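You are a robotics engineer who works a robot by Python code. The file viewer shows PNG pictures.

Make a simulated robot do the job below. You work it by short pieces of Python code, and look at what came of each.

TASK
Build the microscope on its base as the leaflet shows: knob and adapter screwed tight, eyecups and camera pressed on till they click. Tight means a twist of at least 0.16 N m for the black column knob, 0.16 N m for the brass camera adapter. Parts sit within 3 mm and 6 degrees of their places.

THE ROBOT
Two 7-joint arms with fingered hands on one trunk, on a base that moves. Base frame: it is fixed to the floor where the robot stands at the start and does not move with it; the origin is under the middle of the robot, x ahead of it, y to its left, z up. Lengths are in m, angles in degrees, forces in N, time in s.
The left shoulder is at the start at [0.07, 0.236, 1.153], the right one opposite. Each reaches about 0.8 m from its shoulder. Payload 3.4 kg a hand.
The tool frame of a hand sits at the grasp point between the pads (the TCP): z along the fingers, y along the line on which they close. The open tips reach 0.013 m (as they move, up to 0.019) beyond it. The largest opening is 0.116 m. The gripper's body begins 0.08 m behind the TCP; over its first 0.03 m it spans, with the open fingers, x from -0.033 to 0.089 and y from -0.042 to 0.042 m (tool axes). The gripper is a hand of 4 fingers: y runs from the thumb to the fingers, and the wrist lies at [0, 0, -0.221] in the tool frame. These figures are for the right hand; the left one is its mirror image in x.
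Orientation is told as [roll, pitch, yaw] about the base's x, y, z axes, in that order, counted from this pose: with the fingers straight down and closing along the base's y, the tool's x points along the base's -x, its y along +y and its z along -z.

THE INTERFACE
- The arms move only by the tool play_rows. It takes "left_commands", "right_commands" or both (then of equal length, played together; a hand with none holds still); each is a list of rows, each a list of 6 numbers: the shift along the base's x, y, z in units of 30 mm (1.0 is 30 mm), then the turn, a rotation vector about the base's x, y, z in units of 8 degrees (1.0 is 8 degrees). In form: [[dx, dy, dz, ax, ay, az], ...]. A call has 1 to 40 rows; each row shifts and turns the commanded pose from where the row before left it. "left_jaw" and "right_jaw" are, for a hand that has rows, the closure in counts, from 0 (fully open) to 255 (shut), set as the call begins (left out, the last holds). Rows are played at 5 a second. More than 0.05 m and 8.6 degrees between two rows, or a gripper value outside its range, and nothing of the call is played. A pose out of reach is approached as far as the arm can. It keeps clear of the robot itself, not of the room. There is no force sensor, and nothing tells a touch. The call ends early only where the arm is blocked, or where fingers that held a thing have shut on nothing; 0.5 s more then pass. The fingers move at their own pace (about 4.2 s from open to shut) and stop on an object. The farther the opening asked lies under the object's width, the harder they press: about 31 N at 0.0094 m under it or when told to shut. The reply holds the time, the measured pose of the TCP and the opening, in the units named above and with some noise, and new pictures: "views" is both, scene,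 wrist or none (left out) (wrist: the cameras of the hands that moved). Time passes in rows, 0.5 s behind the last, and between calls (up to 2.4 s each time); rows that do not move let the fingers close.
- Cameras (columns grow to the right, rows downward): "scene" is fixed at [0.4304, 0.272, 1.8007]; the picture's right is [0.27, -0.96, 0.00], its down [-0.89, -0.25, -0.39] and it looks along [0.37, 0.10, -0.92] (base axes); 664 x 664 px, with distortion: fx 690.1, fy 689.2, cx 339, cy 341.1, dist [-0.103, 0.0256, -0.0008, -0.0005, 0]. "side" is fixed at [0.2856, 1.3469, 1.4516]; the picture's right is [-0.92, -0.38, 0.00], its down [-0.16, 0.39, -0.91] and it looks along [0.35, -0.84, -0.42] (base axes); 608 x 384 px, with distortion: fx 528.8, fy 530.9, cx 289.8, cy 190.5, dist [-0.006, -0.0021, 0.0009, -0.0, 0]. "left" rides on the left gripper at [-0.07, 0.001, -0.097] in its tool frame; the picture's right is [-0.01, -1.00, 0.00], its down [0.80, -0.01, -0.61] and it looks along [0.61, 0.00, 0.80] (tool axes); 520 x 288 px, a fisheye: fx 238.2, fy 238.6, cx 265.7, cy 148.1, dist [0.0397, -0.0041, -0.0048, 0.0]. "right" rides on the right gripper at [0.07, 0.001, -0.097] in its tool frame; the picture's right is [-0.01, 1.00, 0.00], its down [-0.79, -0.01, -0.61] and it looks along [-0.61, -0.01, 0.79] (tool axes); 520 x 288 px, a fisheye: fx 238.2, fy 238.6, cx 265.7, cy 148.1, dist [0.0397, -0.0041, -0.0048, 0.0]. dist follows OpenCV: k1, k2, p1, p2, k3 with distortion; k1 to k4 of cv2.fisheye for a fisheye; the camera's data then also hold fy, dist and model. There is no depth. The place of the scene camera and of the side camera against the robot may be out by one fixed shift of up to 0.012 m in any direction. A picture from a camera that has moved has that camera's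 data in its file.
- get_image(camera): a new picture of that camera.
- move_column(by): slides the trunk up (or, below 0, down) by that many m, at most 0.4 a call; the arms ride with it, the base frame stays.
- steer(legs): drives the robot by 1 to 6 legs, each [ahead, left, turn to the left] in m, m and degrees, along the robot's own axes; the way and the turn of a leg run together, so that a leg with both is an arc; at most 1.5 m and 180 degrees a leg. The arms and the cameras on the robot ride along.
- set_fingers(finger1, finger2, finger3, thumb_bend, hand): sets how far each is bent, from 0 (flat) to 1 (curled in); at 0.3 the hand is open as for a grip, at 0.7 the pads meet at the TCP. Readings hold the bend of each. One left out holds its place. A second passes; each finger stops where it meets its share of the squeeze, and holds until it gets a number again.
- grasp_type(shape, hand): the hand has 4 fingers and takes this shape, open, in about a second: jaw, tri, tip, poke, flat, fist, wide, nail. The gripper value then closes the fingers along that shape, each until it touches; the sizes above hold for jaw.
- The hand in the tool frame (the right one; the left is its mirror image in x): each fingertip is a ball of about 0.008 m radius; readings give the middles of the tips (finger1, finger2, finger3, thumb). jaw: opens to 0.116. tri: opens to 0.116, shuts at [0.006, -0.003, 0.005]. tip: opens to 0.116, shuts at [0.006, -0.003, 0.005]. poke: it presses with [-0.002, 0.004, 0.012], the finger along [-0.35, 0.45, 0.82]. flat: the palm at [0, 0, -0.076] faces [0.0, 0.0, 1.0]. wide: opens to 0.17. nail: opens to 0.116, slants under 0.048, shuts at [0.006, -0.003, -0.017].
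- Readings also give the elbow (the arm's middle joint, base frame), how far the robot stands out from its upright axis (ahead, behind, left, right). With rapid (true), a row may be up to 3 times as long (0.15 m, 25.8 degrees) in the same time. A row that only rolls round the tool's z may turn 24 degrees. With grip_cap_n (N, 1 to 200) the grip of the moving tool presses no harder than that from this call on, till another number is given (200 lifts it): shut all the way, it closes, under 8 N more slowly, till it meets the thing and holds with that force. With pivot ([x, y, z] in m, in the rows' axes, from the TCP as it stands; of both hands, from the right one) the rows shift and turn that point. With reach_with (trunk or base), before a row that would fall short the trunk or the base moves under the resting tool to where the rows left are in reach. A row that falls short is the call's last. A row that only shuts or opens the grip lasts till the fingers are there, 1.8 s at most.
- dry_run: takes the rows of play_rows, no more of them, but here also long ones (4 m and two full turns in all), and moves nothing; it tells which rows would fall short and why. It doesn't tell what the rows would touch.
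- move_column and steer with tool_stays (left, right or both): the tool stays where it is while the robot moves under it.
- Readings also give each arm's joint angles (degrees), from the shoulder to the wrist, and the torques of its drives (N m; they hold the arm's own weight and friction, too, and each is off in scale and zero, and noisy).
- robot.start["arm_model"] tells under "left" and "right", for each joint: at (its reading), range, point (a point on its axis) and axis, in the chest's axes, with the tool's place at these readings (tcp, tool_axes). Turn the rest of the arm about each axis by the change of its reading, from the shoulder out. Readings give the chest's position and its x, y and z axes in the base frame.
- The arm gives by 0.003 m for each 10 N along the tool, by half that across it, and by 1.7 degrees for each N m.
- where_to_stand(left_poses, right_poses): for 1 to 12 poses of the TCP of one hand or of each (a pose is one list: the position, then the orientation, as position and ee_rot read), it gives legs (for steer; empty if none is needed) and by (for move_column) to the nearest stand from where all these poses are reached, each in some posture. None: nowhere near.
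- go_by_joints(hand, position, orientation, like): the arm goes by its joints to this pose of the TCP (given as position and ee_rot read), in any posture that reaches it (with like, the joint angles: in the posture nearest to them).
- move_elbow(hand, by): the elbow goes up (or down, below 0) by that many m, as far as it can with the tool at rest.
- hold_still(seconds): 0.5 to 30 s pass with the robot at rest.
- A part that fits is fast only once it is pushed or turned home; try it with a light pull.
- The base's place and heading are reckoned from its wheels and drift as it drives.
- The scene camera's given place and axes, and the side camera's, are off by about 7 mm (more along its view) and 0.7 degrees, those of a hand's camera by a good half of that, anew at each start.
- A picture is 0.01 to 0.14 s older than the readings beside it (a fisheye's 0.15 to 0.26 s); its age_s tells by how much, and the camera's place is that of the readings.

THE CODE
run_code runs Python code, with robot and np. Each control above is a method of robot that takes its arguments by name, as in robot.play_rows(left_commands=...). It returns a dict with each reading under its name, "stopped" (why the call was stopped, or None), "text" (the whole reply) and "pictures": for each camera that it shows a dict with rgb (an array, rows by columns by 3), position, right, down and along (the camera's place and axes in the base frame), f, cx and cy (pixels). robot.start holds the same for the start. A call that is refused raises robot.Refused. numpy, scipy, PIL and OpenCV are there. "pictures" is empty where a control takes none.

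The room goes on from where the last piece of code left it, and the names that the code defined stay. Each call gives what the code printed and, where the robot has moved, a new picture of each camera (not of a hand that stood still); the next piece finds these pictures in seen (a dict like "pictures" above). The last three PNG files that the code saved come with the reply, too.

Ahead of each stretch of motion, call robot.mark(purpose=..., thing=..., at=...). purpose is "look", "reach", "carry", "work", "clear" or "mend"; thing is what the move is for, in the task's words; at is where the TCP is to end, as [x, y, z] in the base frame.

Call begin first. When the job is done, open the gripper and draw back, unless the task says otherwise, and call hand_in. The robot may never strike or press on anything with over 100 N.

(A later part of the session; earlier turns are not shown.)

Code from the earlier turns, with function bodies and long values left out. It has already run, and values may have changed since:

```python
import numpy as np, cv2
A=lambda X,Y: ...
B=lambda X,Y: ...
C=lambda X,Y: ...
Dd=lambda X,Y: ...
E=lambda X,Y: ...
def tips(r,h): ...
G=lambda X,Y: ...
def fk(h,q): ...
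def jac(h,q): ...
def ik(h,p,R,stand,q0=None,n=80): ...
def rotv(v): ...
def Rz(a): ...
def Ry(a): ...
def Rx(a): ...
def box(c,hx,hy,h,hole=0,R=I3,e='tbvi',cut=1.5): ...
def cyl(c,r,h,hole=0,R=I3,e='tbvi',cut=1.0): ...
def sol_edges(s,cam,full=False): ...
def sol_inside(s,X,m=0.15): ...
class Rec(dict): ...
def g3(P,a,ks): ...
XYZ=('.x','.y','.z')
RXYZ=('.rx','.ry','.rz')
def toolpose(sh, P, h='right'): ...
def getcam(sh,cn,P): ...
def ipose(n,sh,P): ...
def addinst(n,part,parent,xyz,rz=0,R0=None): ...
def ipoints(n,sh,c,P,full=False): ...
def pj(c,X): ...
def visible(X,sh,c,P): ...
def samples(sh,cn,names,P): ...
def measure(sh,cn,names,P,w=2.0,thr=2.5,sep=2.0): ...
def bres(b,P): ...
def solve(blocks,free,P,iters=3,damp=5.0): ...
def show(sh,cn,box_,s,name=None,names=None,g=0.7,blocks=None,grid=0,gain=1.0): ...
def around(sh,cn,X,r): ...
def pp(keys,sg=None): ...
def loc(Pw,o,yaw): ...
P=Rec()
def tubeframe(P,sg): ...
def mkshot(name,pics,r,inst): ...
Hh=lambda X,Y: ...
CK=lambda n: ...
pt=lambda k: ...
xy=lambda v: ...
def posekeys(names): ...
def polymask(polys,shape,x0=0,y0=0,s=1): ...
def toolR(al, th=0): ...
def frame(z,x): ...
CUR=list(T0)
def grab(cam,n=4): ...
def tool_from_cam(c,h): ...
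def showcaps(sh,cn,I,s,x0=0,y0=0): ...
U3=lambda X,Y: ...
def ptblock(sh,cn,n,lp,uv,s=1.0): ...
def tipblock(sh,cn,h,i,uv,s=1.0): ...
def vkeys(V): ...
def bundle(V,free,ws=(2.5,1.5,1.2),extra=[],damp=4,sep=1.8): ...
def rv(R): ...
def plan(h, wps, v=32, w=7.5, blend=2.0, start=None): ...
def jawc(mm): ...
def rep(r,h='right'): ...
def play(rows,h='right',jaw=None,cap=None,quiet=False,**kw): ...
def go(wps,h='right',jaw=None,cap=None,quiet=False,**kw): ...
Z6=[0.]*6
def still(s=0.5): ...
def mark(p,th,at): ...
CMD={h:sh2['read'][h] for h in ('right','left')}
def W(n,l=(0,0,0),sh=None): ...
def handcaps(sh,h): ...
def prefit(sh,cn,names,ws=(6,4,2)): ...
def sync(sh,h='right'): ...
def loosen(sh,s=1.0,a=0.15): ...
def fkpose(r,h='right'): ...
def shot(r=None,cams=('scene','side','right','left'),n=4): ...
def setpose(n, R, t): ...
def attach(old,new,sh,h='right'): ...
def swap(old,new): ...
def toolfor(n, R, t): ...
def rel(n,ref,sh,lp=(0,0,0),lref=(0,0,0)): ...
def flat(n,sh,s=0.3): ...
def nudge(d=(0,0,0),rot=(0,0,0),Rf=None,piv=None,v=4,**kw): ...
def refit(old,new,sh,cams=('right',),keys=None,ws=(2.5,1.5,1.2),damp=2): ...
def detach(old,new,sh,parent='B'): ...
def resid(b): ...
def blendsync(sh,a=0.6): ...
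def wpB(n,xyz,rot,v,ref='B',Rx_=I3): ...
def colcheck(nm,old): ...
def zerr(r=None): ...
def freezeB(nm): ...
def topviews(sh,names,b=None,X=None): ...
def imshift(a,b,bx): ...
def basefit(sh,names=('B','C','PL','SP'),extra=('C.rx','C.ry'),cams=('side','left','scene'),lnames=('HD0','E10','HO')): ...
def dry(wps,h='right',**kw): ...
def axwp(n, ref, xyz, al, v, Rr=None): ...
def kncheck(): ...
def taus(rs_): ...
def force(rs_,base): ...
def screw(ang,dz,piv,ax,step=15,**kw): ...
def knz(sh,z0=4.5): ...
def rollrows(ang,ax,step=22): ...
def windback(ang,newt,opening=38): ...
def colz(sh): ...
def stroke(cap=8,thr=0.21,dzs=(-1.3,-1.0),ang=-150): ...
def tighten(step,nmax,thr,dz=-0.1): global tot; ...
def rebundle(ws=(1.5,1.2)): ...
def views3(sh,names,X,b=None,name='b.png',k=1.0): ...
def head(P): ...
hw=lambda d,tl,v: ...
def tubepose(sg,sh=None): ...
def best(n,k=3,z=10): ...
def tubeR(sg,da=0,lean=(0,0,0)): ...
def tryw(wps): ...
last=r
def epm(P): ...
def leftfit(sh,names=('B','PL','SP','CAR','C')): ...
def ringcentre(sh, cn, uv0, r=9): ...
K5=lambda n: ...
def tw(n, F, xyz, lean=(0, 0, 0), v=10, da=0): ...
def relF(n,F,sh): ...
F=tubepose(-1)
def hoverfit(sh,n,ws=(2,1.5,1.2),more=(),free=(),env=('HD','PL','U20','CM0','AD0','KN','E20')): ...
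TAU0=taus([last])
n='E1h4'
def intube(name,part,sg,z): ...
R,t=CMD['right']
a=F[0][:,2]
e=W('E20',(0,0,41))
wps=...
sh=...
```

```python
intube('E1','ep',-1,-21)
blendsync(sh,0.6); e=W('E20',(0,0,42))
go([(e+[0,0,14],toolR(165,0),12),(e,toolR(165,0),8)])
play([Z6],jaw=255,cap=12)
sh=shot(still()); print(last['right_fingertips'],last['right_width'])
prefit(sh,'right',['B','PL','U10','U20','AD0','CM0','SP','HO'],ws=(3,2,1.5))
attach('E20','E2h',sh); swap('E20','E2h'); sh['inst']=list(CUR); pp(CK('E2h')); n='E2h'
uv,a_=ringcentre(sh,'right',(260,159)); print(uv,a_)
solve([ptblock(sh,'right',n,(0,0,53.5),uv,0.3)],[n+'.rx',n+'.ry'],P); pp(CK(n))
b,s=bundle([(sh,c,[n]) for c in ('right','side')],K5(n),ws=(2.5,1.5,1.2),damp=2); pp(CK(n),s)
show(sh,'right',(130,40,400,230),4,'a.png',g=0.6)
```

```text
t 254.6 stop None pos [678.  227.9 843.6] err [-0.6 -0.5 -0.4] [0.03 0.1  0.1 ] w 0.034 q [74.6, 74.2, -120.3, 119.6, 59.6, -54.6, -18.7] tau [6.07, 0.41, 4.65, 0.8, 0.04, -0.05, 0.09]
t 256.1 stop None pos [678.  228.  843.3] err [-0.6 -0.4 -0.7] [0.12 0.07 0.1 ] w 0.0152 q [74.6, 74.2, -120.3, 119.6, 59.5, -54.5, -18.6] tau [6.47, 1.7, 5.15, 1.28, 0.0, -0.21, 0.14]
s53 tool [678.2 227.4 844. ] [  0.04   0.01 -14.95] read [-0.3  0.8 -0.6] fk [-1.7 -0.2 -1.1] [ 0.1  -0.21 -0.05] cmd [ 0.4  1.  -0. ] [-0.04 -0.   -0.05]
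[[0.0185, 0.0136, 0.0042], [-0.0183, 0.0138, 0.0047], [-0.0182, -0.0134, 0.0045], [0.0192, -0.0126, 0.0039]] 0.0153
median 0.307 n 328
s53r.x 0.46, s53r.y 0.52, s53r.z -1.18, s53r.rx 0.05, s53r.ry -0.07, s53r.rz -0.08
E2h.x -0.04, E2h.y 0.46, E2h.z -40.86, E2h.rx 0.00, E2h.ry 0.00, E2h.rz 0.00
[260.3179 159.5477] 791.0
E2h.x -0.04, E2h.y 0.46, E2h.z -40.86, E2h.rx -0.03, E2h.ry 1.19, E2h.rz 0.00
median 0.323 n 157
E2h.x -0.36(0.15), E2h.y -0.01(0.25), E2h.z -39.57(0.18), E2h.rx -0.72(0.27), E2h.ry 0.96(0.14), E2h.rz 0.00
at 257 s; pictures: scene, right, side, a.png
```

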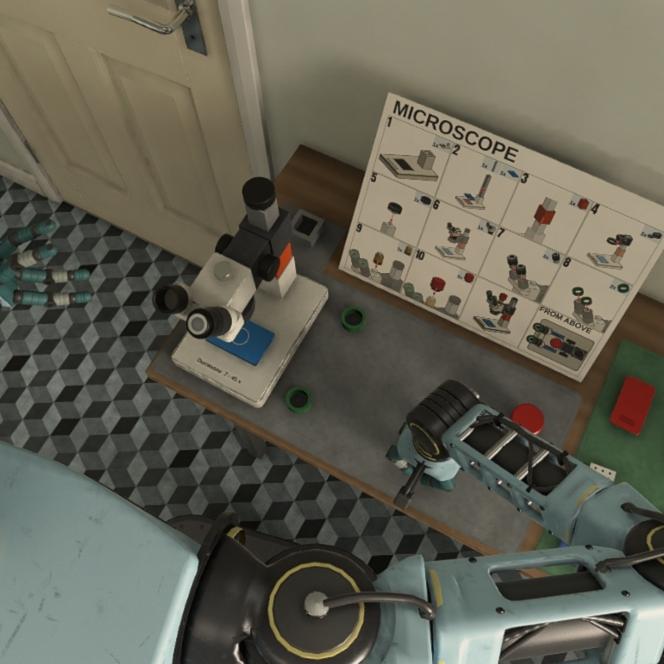

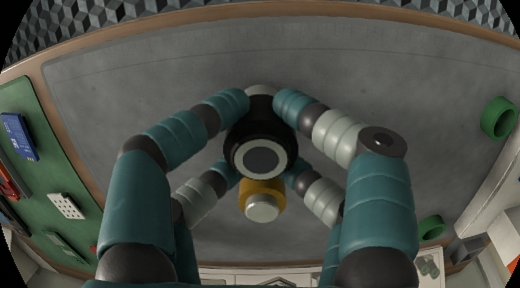

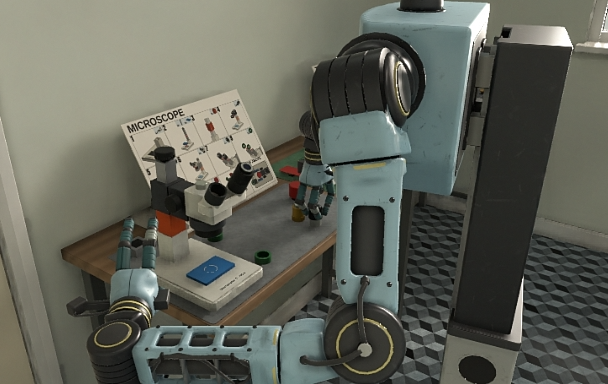

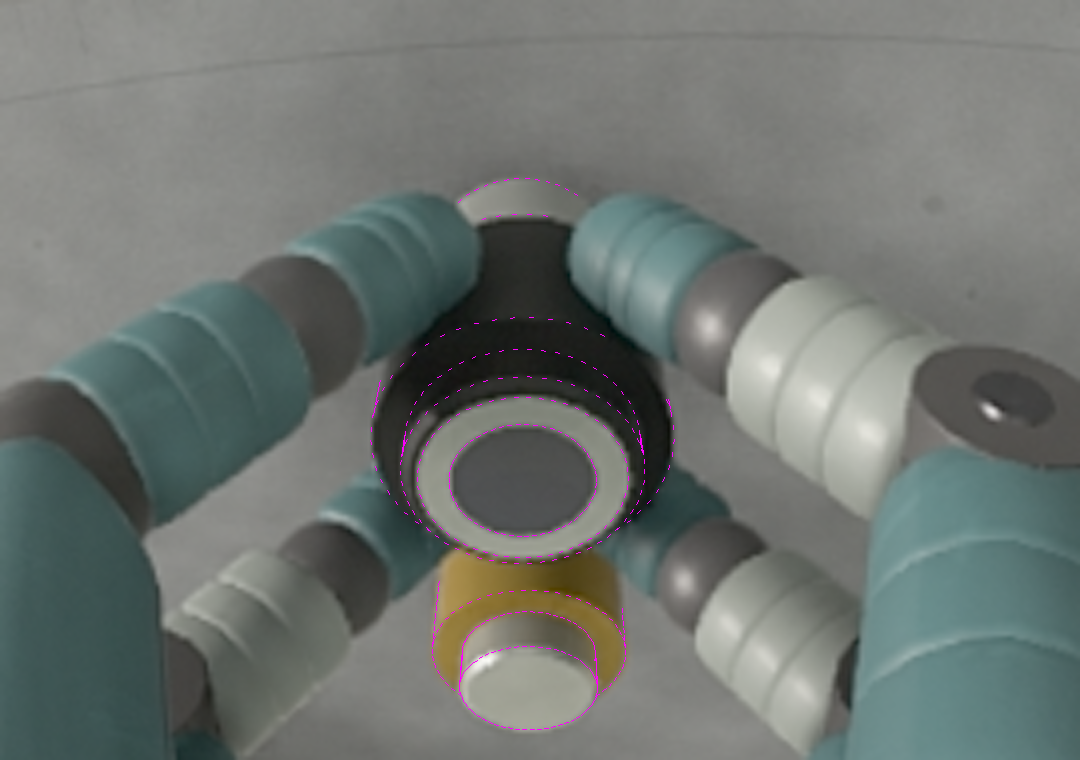

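```python
R,t=CMD['right']; F=tubepose(1)
wps=[(t+[0,0,15],R,10),(t+[0,3,62],R,25),(np.array([712,385,1065]),toolR(165,3),34),tw(n,F,(20,-130,46),(0,14,0),32),tw(n,F,(12,-64,55),(0,8,0),28),tw(n,F,(2,-8,48),(0,5,0),22),tw(n,F,(-0.7,0,20),(0,5,0),14),tw(n,F,(-0.7,0,7),(0,5,0),8)]
dry(wps); mark('carry','second eyepiece',tw(n,F,(0,0,-21))[0])
go(wps)
sh=shot(still()); TAU0=taus([last]); leftfit(sh)
refit(n,'E2h2',sh,cams=('right',),keys=XYZ+RXYZ[:2],ws=(3,2,1.2)); n='E2h2'
b=hoverfit(sh,n,more=['E1']); print(relF(n,F,sh),last['right_fingertips'])
show(sh,'right',(130,20,350,190),5,'a.png',g=0.6); views3(sh,['HD',n,'E1'],F[1]+F[0][:,2]*12)
```

```text
25 rows ok
t 263.1 stop None pos [ 721.3  590.7 1084.4] err [-0.4 -1.4 -0.6] [-0.08  0.08 -0.31] w 0.0147 q [104.0, 0.9, -99.8, 114.0, 76.9, -90.6, 35.9] tau [10.26, 1.03, 6.78, -1.69, -0.28, -0.38, 0.09]
s54 tool [ 721.2  591.  1084.9] [  0.49 -26.54 -12.82] read [ 0.1 -0.3 -0.4] fk [-1.8 -2.   0.6] [ 0.08 -0.11  0.12] cmd [0.5 1.1 0.1] [ 0.1  -0.04  0.24]
median 0.342 n 348
s54l.x 0.55, s54l.y 0.54, s54l.z -0.22, s54l.rx 0.03, s54l.ry 0.08, s54l.rz 0.05
median 0.307 n 150
E2h2.x -0.25(0.19), E2h2.y 0.29(0.30), E2h2.z -39.31(0.18), E2h2.rx -0.05(0.32), E2h2.ry 0.75(0.19), E2h2.rz 0.00
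median 0.522 n 1126
s54r.x 1.34(0.11), s54r.y 0.01(0.10), s54r.z 0.76(0.12), s54r.rx 0.09(0.02), s54r.ry 0.05(0.03), s54r.rz 0.04(0.04)
E2h2.x -0.34(0.13), E2h2.y 0.18(0.22), E2h2.z -39.23(0.15), E2h2.rx -0.19(0.24), E2h2.ry 0.79(0.13)
(array([ 0.49, -0.81,  7.35]), array([0.45, 5.06])) [[0.0193, 0.0125, 0.0043], [-0.0192, 0.0136, 0.0041], [-0.0182, -0.0134, 0.0045], [0.0192, -0.0126, 0.0039]]
at 264 s; pictures: scene, right, side, a.png, b.png
```

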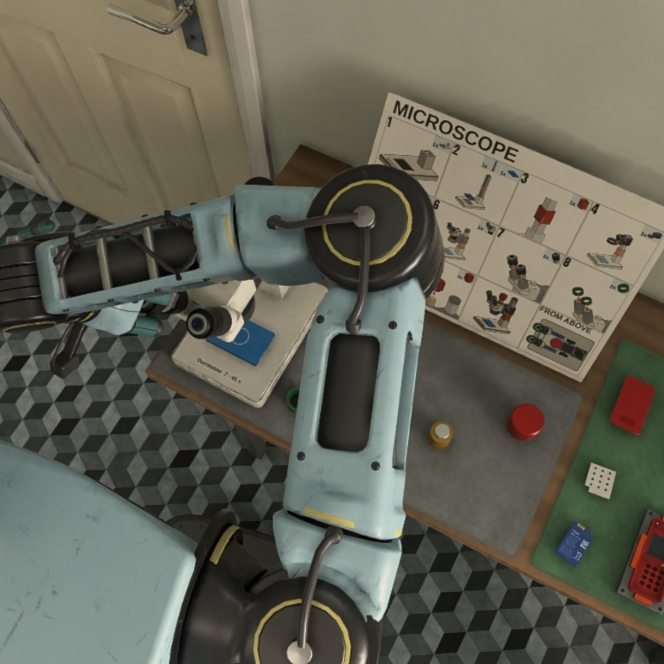

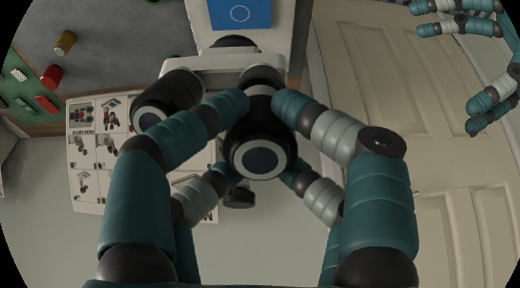

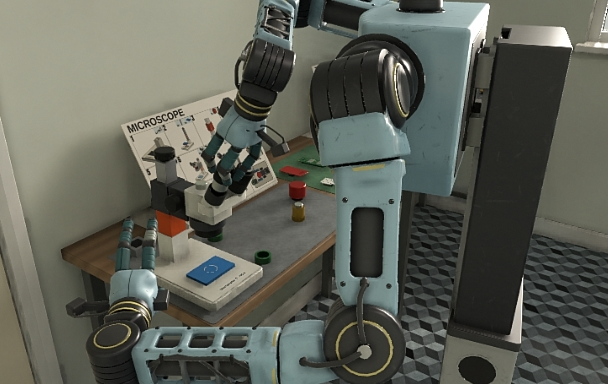

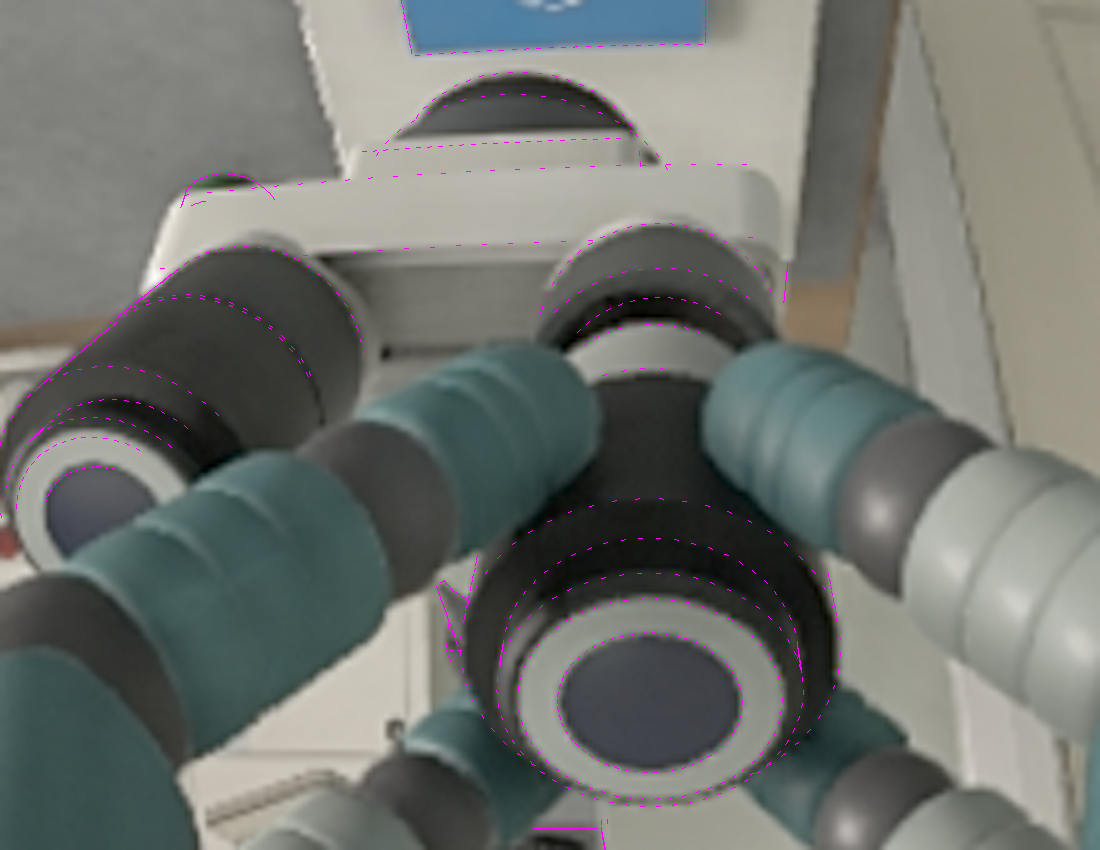

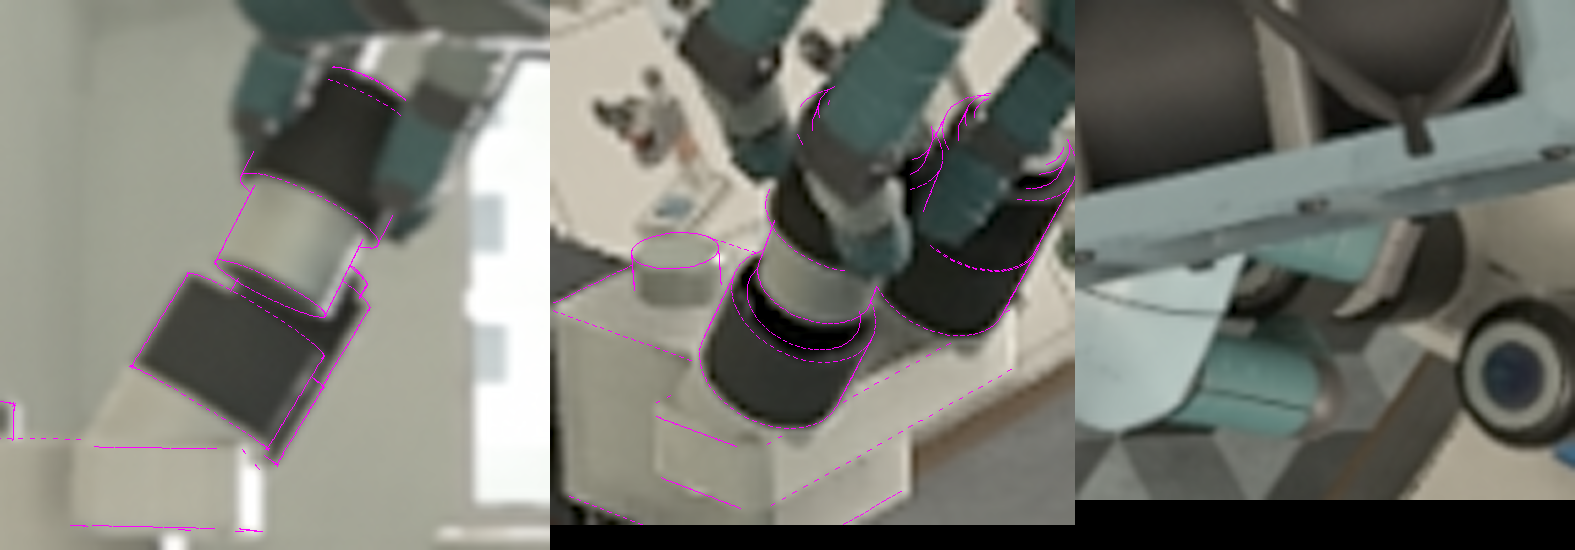

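```python
blendsync(sh,0.6)
wps=[tw(n,F,(-0.7,0,2.5),(0,5,0),4),tw(n,F,(-0.4,0,0),(0,5,0),2),tw(n,F,(0.4,0,-1.5),(0,4.5,0),1.5),tw(n,F,(0.3,0,-5),(0,2,0),2),tw(n,F,(0,0,-10),(0,0,0),3)]
go(wps,blend=1.0)
sh=shot(last); leftfit(sh); f_=force([last],TAU0); print(f_,last['right_fingertips'])
refit(n,'E2h3',sh,cams=('right',),keys=XYZ+RXYZ[:2],ws=(3,2,1.2)); n='E2h3'
b=hoverfit(sh,n,more=['E1']); q_=relF(n,F,sh); print(q_)
uv,a_=ringcentre(sh,'right',(260,159)); print(uv,a_)
if q_[0][2]<-8 and np.linalg.norm(f_[:3])<6 and abs(uv[1]-160)<3:
    go([tw(n,F,(0.2,0,-19),(0,0,0),4),tw(n,F,(0.2,0,-22.3),(0,0,0),2)],blend=1.0)
    sh=shot(still()); leftfit(sh); print(force([last],TAU0),last['right_fingertips'])
    refit(n,'E2h4',sh,cams=('right',),keys=XYZ+RXYZ[:2],ws=(3,2,1.2)); n='E2h4'
    b=hoverfit(sh,n,more=['E1']); print(relF(n,F,sh))
show(sh,'right',(130,20,350,190),5,'a.png',g=0.6); views3(sh,['HD',n,'E1'],F[1]+F[0][:,2]*12)
```

```text
t 266.1 stop None pos [ 727.   590.4 1067.1] err [-1.1 -0.4 -1.8] [0.05 0.33 0.07] w 0.0147 q [103.6, -1.9, -103.7, 113.9, 72.0, -90.9, 39.4] tau [9.78, 0.57, 6.78, -1.61, -0.33, -0.46, 0.06]
s55 tool [ 727.4  591.  1068.4] [  0.08 -31.21 -12.62] read [-0.4 -0.6 -1.3] fk [-2.2 -2.1  0.4] [ 0.18 -0.13  0.01] cmd [ 0.6 -0.2  0.5] [-0.11 -0.3   0.  ]
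median 0.357 n 340
s55l.x 0.53, s55l.y 0.52, s55l.z -0.25, s55l.rx 0.03, s55l.ry 0.07, s55l.rz 0.05
[ 0.52  0.65 -0.19 -0.05  0.13 -0.06] [[0.0193, 0.0125, 0.0043], [-0.0192, 0.0136, 0.0041], [-0.0182, -0.0134, 0.0045], [0.0192, -0.0126, 0.0039]]
median 0.385 n 141
E2h3.x -0.25(0.29), E2h3.y 0.31(0.34), E2h3.z -39.42(0.19), E2h3.rx -0.03(0.37), E2h3.ry 0.87(0.26), E2h3.rz 0.00
median 0.468 n 1081
s55r.x 0.98(0.11), s55r.y -0.53(0.11), s55r.z 0.81(0.10), s55r.rx 0.10(0.02), s55r.ry 0.22(0.03), s55r.rz -0.04(0.04)
E2h3.x -0.17(0.27), E2h3.y -0.02(0.28), E2h3.z -39.57(0.16), E2h3.rx -0.36(0.30), E2h3.ry 0.89(0.25)
(array([  0.36,  -0.34, -10.3 ]), array([-0.13,  0.61]))
[260.9269 160.2986] 728.1666666666666
t 267.7 stop None pos [ 733.2  589.3 1058.2] err [-0.8 -0.1 -0.4] [ 0.09  0.07 -0.07] w 0.0145 q [102.7, -1.8, -105.3, 113.3, 70.3, -89.8, 39.3] tau [9.93, 0.45, 6.28, -1.87, -0.3, -0.49, 0.08]
s56 tool [ 733.   589.5 1059.2] [  0.22 -31.54 -12.7 ] read [ 0.2 -0.2 -1. ] fk [-2.3 -1.9 -0.4] [ 0.21 -0.07 -0.02] cmd [ 1.  -0.1 -0.6] [-0.01 -0.05  0.11]
median 0.361 n 343
s56l.x 0.40, s56l.y 0.58, s56l.z -0.12, s56l.rx 0.03, s56l.ry 0.06, s56l.rz 0.04
[-0.39  1.13  1.28 -0.1   0.13 -0.08] [[0.0193, 0.0125, 0.0043], [-0.0192, 0.0136, 0.0041], [-0.0182, -0.0134, 0.0045], [0.0192, -0.0126, 0.0039]]
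median 0.333 n 143
E2h4.x -0.30(0.57), E2h4.y 0.05(0.37), E2h4.z -39.37(0.26), E2h4.rx -0.18(0.38), E2h4.ry 0.77(0.46), E2h4.rz 0.00
median 0.518 n 1036
s56r.x 1.20(0.12), s56r.y -0.37(0.13), s56r.z 0.52(0.12), s56r.rx 0.15(0.02), s56r.ry 0.22(0.03), s56r.rz -0.05(0.04)
E2h4.x -0.30(0.44), E2h4.y 0.07(0.32), E2h4.z -39.38(0.21), E2h4.rx -0.16(0.33), E2h4.ry 0.78(0.37)
(array([  0.63,  -0.17, -21.31]), array([0.23, 0.24]))
at 268 s; pictures: scene, right, side, a.png, b.png
```

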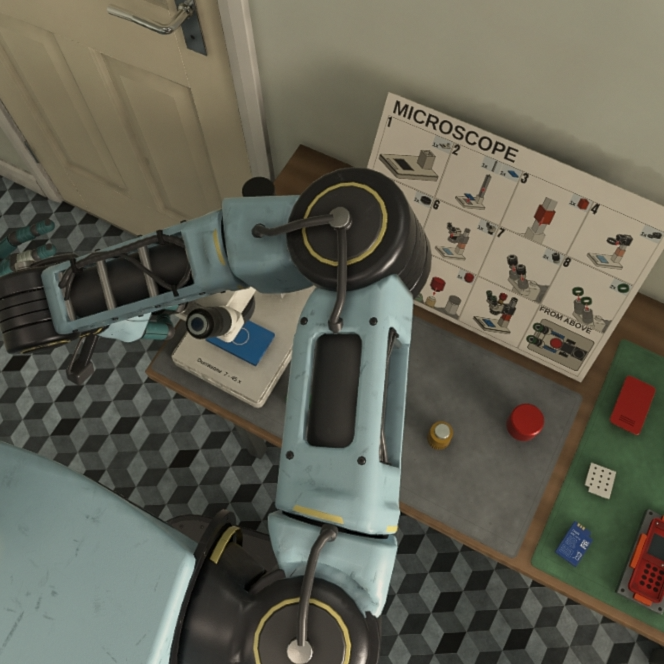

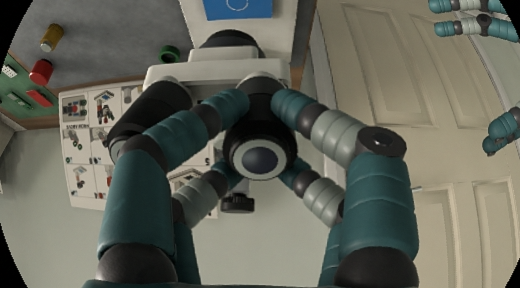

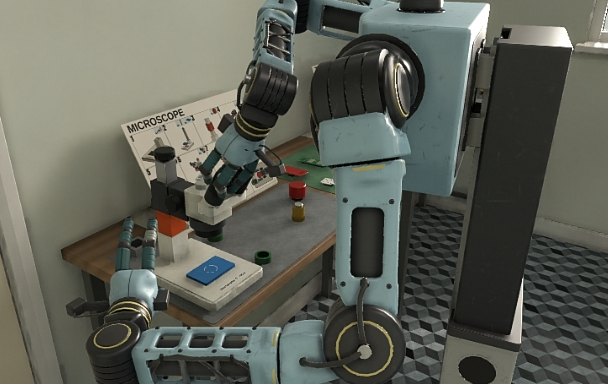

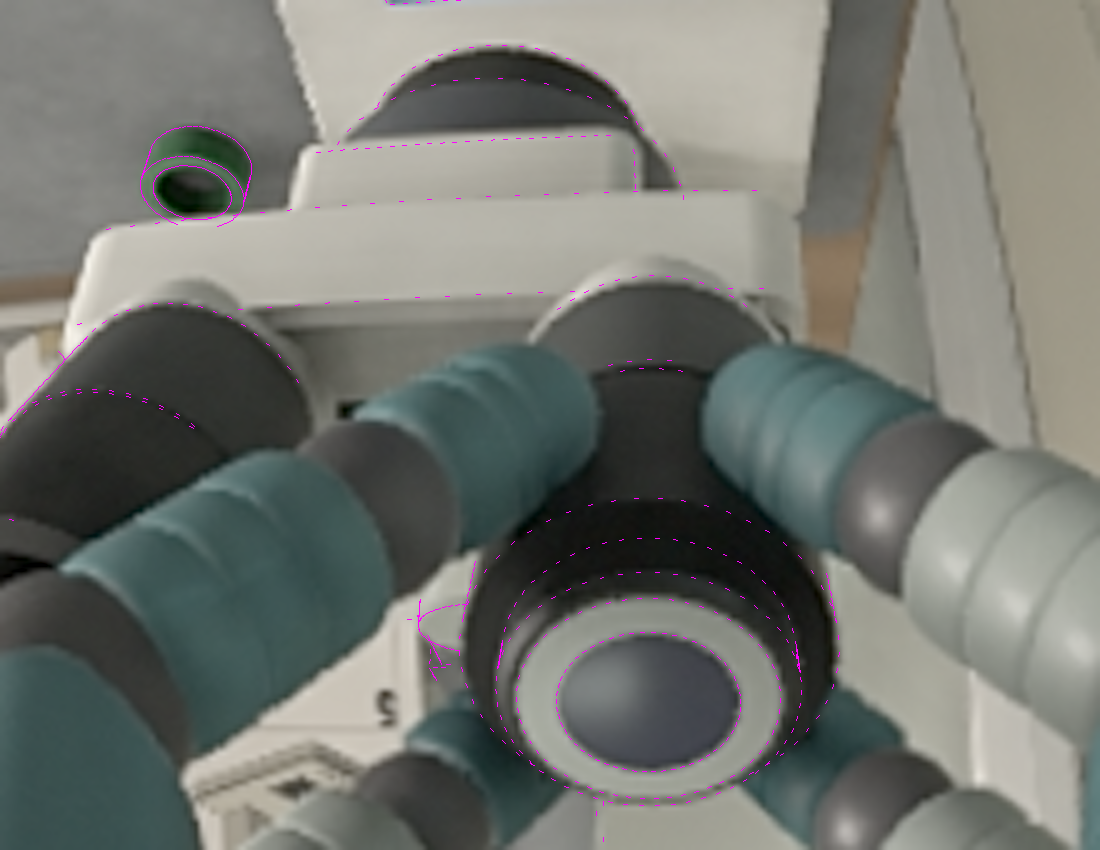

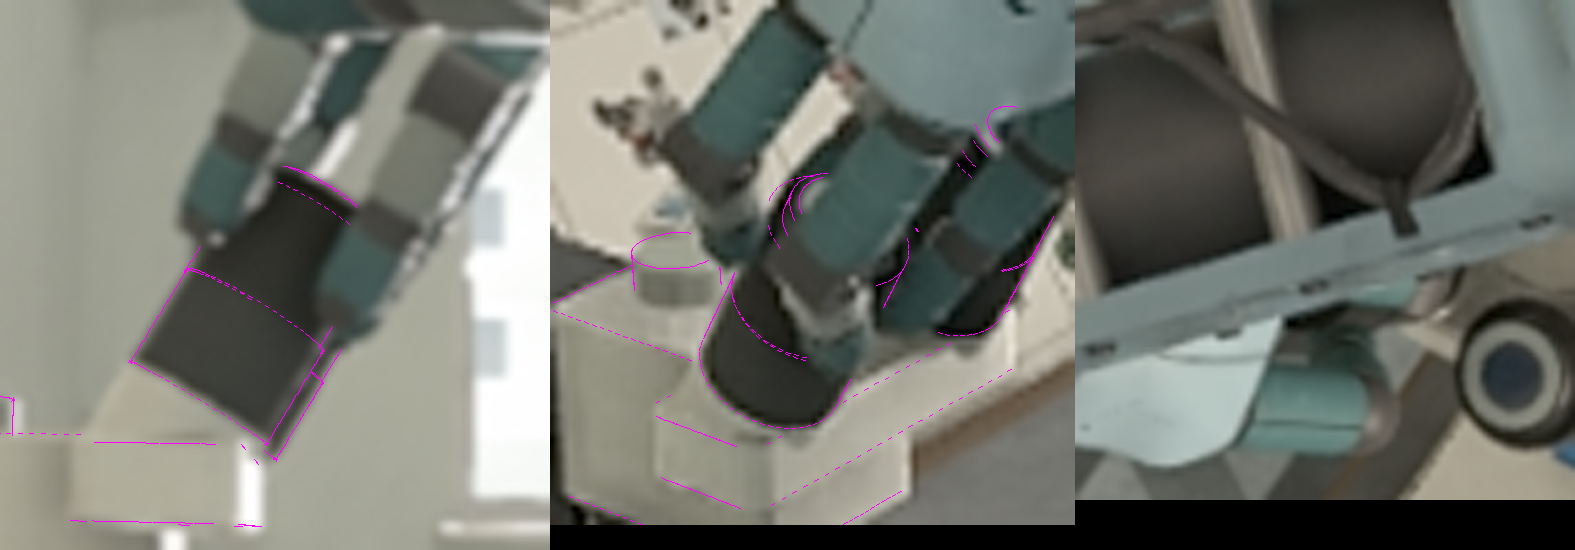

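```python
intube('E2','ep',1,-21); swap(n,'E2')
print(P['b.hy'],P['b.h'],rel('U10','B',sh))
R,t=CMD['right']; a=F[0][:,2]; e=W('U10',(0,0,14))
wps=[(t+a*12,R,10),(t+a*46,R,18),(np.array([706,530,1104]),toolR(166,25),30),(np.array([706,465,1098]),toolR(166,16),32),(np.array([716,392,1045]),toolR(167,3),34),(np.array([725,398,905]),toolR(167,0),34),(e+[0,0,30],toolR(167,0),18)]
dry(wps)
mark('clear','second eyepiece',t+a*46)
play([Z6],jaw=jawc(31)); 
if last['right_width']>0.026:
    go(wps[:2],quiet=True); mark('reach','first eyecup',e); go(wps[2:])
    sh=shot(still()); leftfit(sh)
    b,s=bundle([(sh,'right',['AD0','CM0','U10','U20','B','PL','SP'])],CK(sh['name']+'r')+posekeys(['U10']),ws=(4,2,1.2),damp=1); pp(CK(sh['name']+'r')+posekeys(['U10']),s)
    b,s=bundle([(sh,c,['HD','E1','E2']) for c in ('left','side','scene')],K5('E2')+['HD.rz'],ws=(2,1.5,1.2),damp=1.0); pp(K5('E2')+['HD.rz'],s); print(relF('E2',tubepose(1),sh))
    show(sh,'right',(0,0,520,288),2.5,'a.png',g=0.6); views3(sh,['HD','E1','E2'],F[1]+F[0][:,2]*12)
```

```text
78.79521856012394 19.62632052662723 (array([-151.33, -125.03,    0.  ]), array([ 0.  ,  0.  , 12.86]))
20 rows ok
t 269.4 stop None pos [ 733.5  589.2 1058.1] err [-0.5 -0.2 -0.5] [ 0.09  0.07 -0.07] w 0.0311 q [102.7, -1.8, -105.3, 113.4, 70.2, -89.8, 39.4] tau [9.41, 0.17, 6.31, -1.2, -0.25, -0.34, 0.07]
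t 275.5 stop None pos [729.1 428.2 843.6] err [-2.3 -0.9 -2.4] [ 0.08 -0.12  0.1 ] w 0.0308 q [74.7, 33.4, -115.4, 106.4, 65.5, -62.5, 4.7] tau [9.98, -1.39, 5.65, 0.69, 0.04, -0.09, 0.12]
s57 tool [729.1 427.2 843.3] [  0.03  -0.11 -12.91] read [0.  1.  0.3] fk [-2.3 -0.6  1.6] [ 0.1  -0.19  0.05] cmd [2.3 1.9 2.7] [-0.    0.12 -0.09]
median 0.354 n 352
s57l.x 0.49, s57l.y 0.33, s57l.z -0.15, s57l.rx 0.03, s57l.ry 0.06, s57l.rz 0.03
median 0.376 n 479
s57r.x 0.51(0.10), s57r.y 0.29(0.18), s57r.z 0.13(0.09), s57r.rx -0.07(0.03), s57r.ry -0.04(0.04), s57r.rz 0.04(0.03), U10.x 731.36(0.09), U10.y 428.73(0.18)
median 0.531 n 604
E2.x -52.95(0.47), E2.y 32.19(0.67), E2.z 104.33(0.53), E2.rx 0.00(0.68), E2.ry -29.93(0.58), HD.rz 0.05(0.07)
(array([ -0.41,   0.12, -21.63]), array([0.  , 0.04]))
at 276 s; pictures: scene, right, side, a.png, b.png
```

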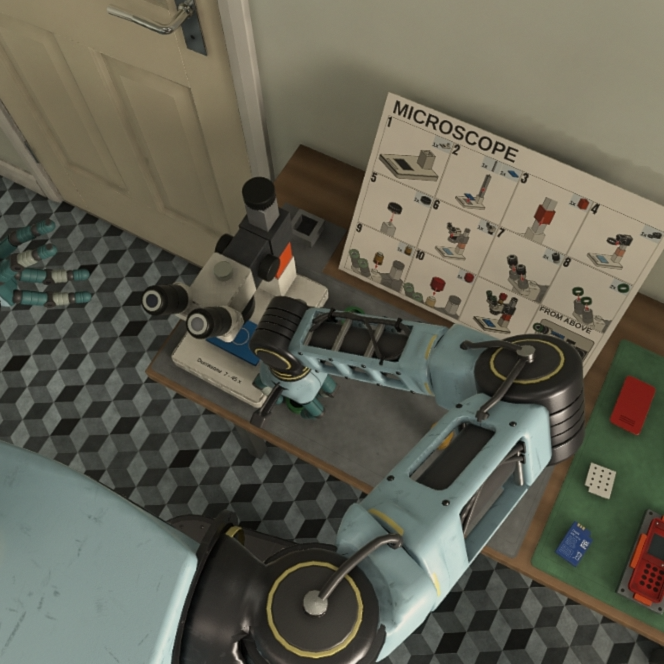

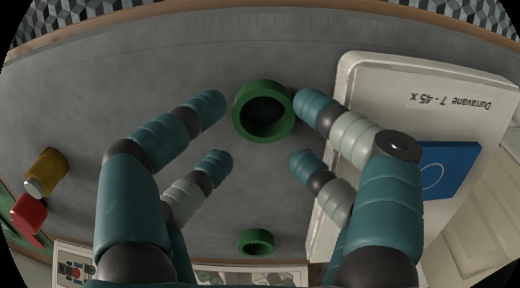

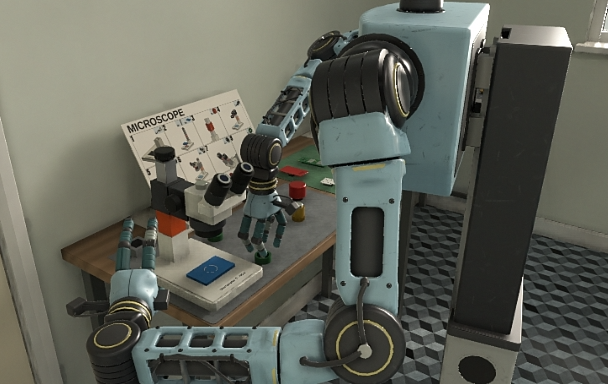

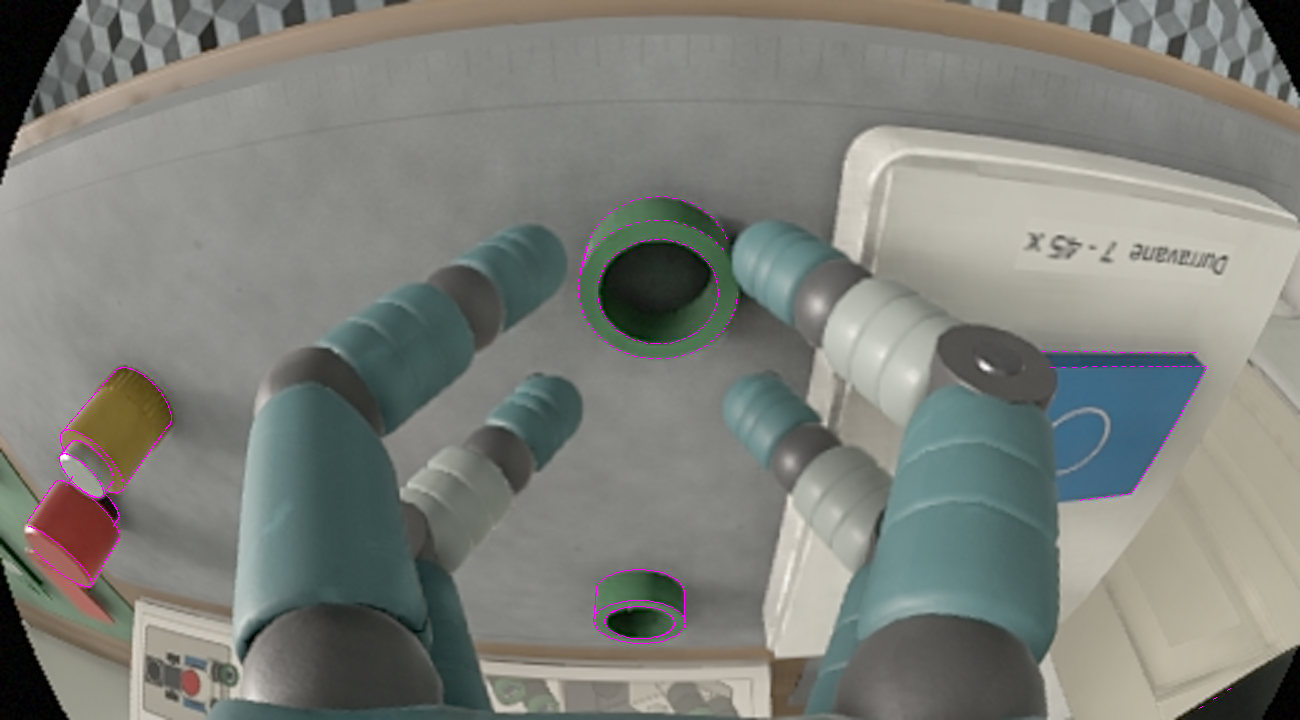

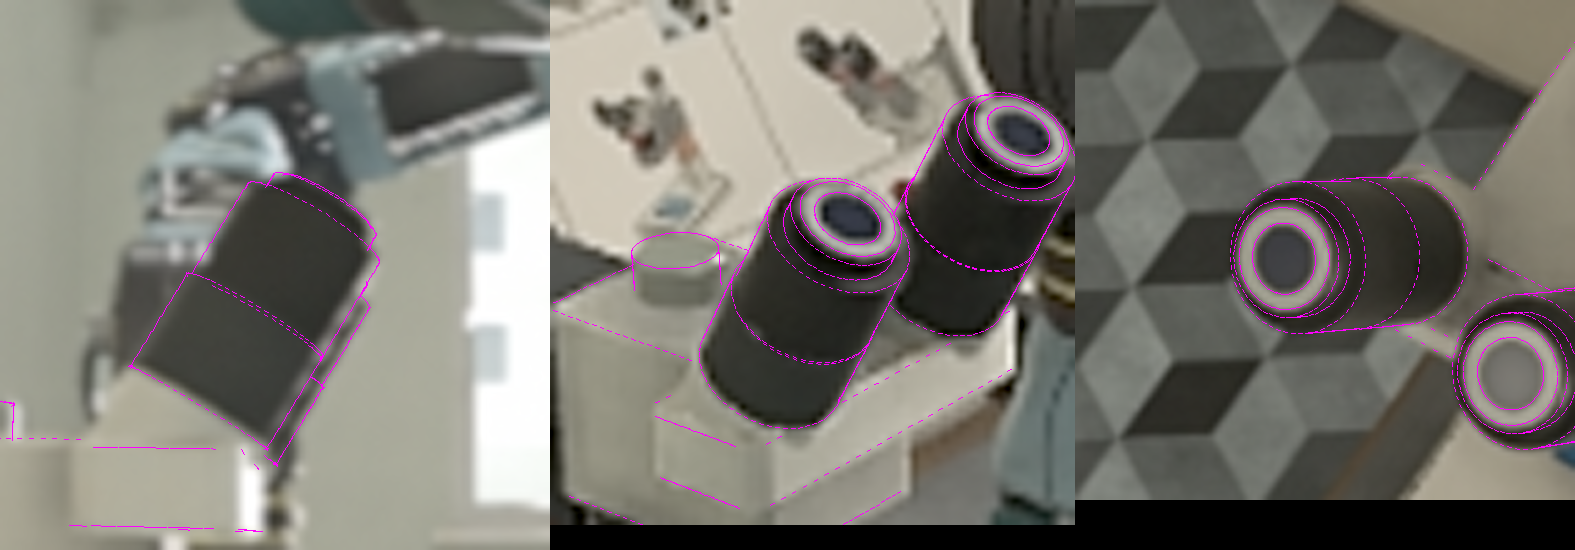

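```python
intube('E2','ep',1,-21.2); intube('E1','ep',-1,-21.1)
sync(sh); e=W('U10',(0,0,14.3))
go([(e+[0,0,16],toolR(167,0),8),(e,toolR(167,0),6)])
sh=shot(last); prefit(sh,'right',['B','PL','U10','U20','AD0','CM0','SP'],ws=(3,2,1.5)); d_=toolpose(sh,P)[1]-e; print(d_)
if np.linalg.norm(d_[:2])>1.6 or abs(d_[2])>1.0:
    sync(sh); go([(e,toolR(167,0),3)])
play([Z6],jaw=255,cap=14)
sh=shot(still()); print(last['right_fingertips'],last['right_width'])
prefit(sh,'right',['B','PL','U20','AD0','CM0','SP'],ws=(3,2,1.5))
attach('U10','U1h',sh); swap('U10','U1h'); sh['inst']=list(CUR); n='U1h'; pp(CK(n))
b,s=bundle([(sh,c,[n]) for c in ('right','side')],K5(n),ws=(4,2.5,1.5,1.2),damp=2); pp(CK(n),s)
show(sh,'right',(130,40,400,230),4,'a.png',g=0.6)
```

```text
t 277.6 stop None pos [731.2 430.3 819.1] err [-0.2  1.6  2.8] [0.16 0.27 0.1 ] w 0.0308 q [71.5, 31.3, -115.8, 101.4, 64.5, -60.1, 3.5] tau [10.16, -0.44, 5.26, 0.67, -0.02, -0.06, -0.01]
s58 tool [731.6 429.4 818.9] [  0.09   0.27 -12.91] read [-0.4  0.9  0.2] fk [-2.8 -1.2  0.5] [ 0.07 -0.1  -0.08] cmd [-0.3 -0.7 -2.6] [-0.15 -0.24 -0.09]
median 0.448 n 427
s58r.x 0.58, s58r.y 0.64, s58r.z 1.00, s58r.rx 0.01, s58r.ry -0.05, s58r.rz 0.00
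[0.8435 1.3005 3.5553]
t 278.6 stop None pos [731.6 428.6 815.2] err [ 0.2 -0.1 -1.1] [0.02 0.1  0.1 ] w 0.0309 q [71.2, 31.4, -115.9, 101.3, 64.0, -59.8, 3.5] tau [8.23, -0.98, 4.38, 1.28, 0.28, -0.16, 0.12]
t 280.2 stop None pos [730.3 428.8 815.2] err [-1.1  0.1 -1.1] [ 0.02  0.1  -0.  ] w 0.0177 q [71.1, 31.3, -116.0, 101.2, 64.0, -59.8, 3.6] tau [9.4, -1.02, 4.94, 0.85, 0.18, 0.08, 0.1]
s59 tool [730.2 428.7 815.9] [ -0.14   0.11 -13.04] read [ 0.1  0.1 -0.7] fk [-2.9 -1.6  0.3] [ 0.29 -0.07  0.1 ] cmd [1.1 0.  0.4] [ 0.11 -0.14  0.04]
[[0.0188, 0.0135, 0.0028], [-0.0182, 0.0149, 0.0037], [-0.0193, -0.0155, 0.0041], [0.0188, -0.0118, 0.0027]] 0.0173
median 0.588 n 297
s59r.x 1.05, s59r.y -0.48, s59r.z -0.80, s59r.rx 0.10, s59r.ry -0.10, s59r.rz 0.03
U1h.x 0.06, U1h.y 0.49, U1h.z -13.08, U1h.rx 0.00, U1h.ry 0.00, U1h.rz 0.00
median 0.404 n 103
U1h.x 0.70(0.28), U1h.y 0.01(0.16), U1h.z -12.92(0.31), U1h.rx -0.59(0.58), U1h.ry 1.19(0.44), U1h.rz 0.00
at 281 s; pictures: scene, right, side, a.png
```

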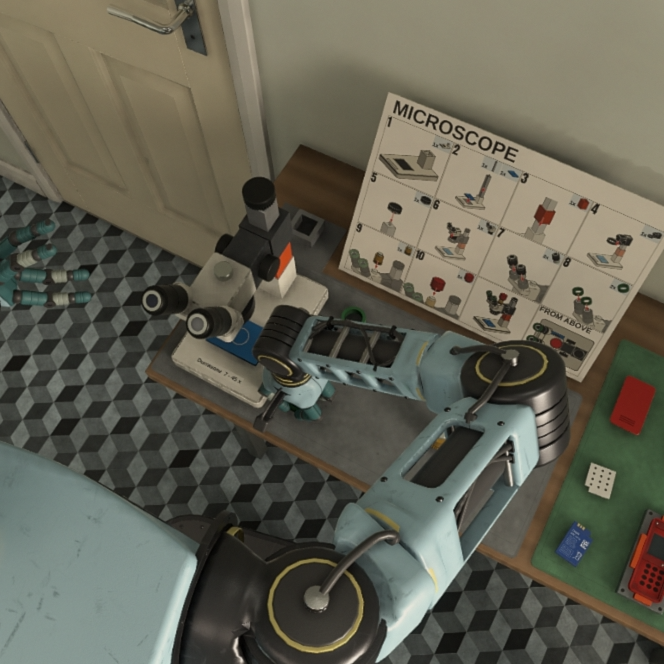

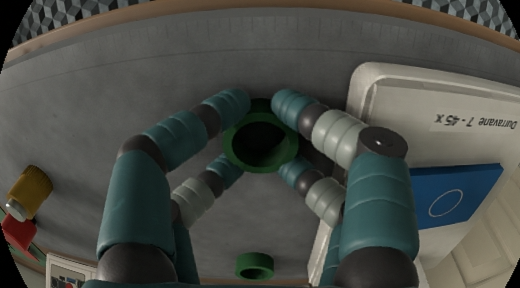

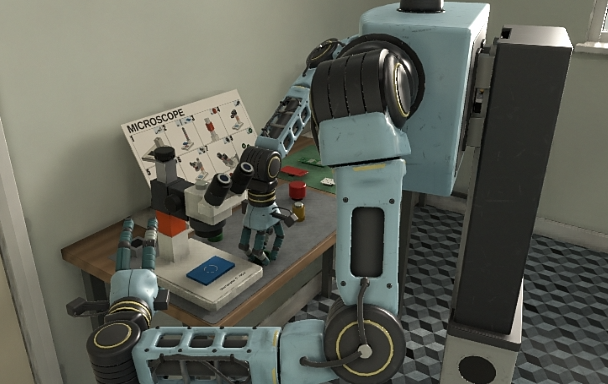

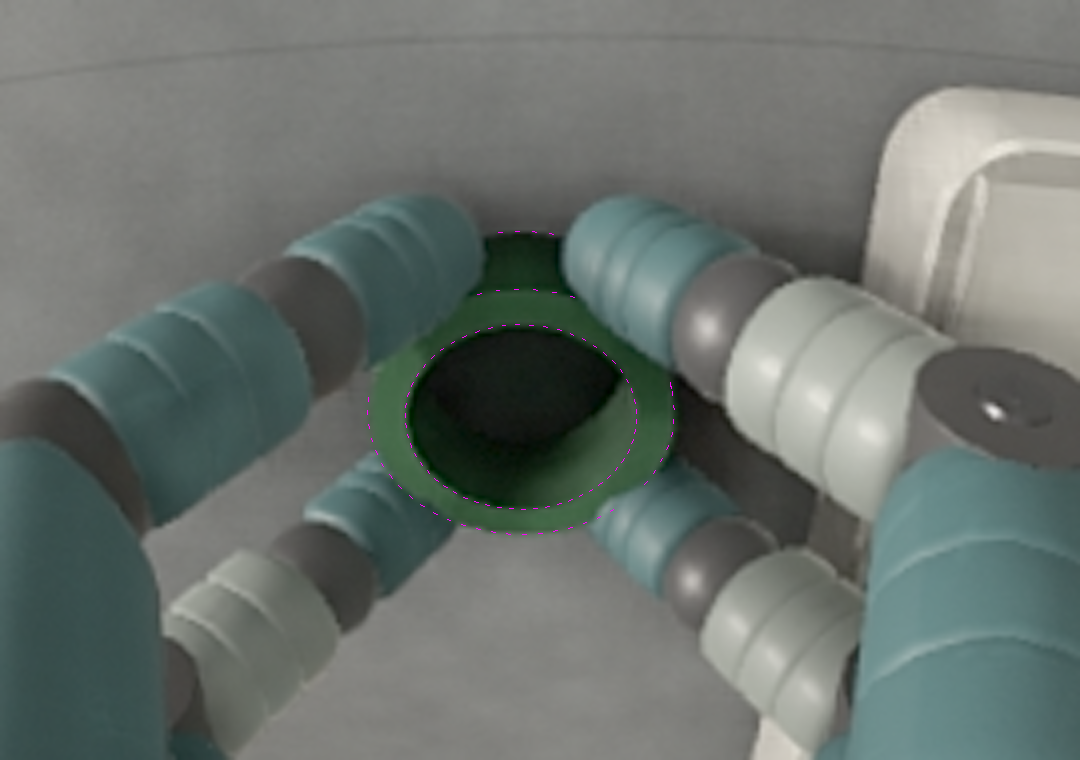

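```python
def shoulder(nm):
    R_,t_=ipose(nm,None,P); return R_,t_+R_[:,2]*P['ep.h1']
R,t=CMD['right']; F=shoulder('E1')
wps=[(t+[0,-1,14],R,10),(t+[-3,-16,50],R,22),(np.array([722,395,930]),R,32),(np.array([714,388,1055]),toolR(167,3),34),tw(n,F,(6,-75,32),(0,12,0),28),tw(n,F,(1,-12,24),(0,4,0),16),tw(n,F,(0.3,0,13),(0,3,0),7)]
dry(wps); mark('carry','first eyecup',tw(n,F,(0,0,0))[0])
go(wps)
sh=shot(still()); TAU0=taus([last]); leftfit(sh)
refit(n,'U1h2',sh,cams=('right',),keys=XYZ+RXYZ[:2],ws=(3,2,1.2)); n='U1h2'
b=hoverfit(sh,n,more=['E1','E2']); print(relF(n,F,sh),last['right_fingertips'])
show(sh,'right',(190,30,410,200),5,'a.png',g=0.6); views3(sh,['HD',n,'E1','E2'],F[1]+F[0][:,2]*6)
```

```text
21 rows ok
t 285.5 stop None pos [ 702.4  531.8 1085.8] err [-0.2  0.7 -3.2] [ 0.34  0.2  -0.12] w 0.0171 q [104.9, 10.8, -100.7, 128.9, 74.3, -92.9, 41.1] tau [9.47, -0.79, 6.2, -1.83, -0.22, -0.36, 0.07]
s60 tool [ 703.1  531.9 1087. ] [  0.71 -28.57 -13.09] read [-0.8 -0.1 -1.2] fk [-2.8 -0.9  0.7] [ 0.07 -0.1  -0.04] cmd [-0.5 -0.9  2.1] [-0.33 -0.13  0.21]
median 0.382 n 353
s60l.x 0.47, s60l.y 0.57, s60l.z -0.11, s60l.rx 0.04, s60l.ry 0.07, s60l.rz 0.05
median 0.389 n 79
U1h2.x 1.07(0.40), U1h2.y -0.03(0.19), U1h2.z -12.91(0.43), U1h2.rx -0.34(0.67), U1h2.ry 1.06(0.55), U1h2.rz 0.00
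median 0.517 n 1114
s60r.x 0.60(0.12), s60r.y 0.28(0.07), s60r.z 1.33(0.09), s60r.rx -0.04(0.02), s60r.ry 0.19(0.03), s60r.rz 0.00(0.04)
U1h2.x 1.20(0.26), U1h2.y -0.07(0.13), U1h2.z -13.07(0.27), U1h2.rx -0.37(0.55), U1h2.ry 0.99(0.44)
(array([ 1.03,  1.43, 11.79]), array([0.35, 3.22])) [[0.0188, 0.0135, 0.0028], [-0.0182, 0.0149, 0.0037], [-0.0193, -0.0155, 0.0041], [0.0193, -0.0131, 0.0024]]
at 286 s; pictures: scene, right, side, a.png, b.png
```

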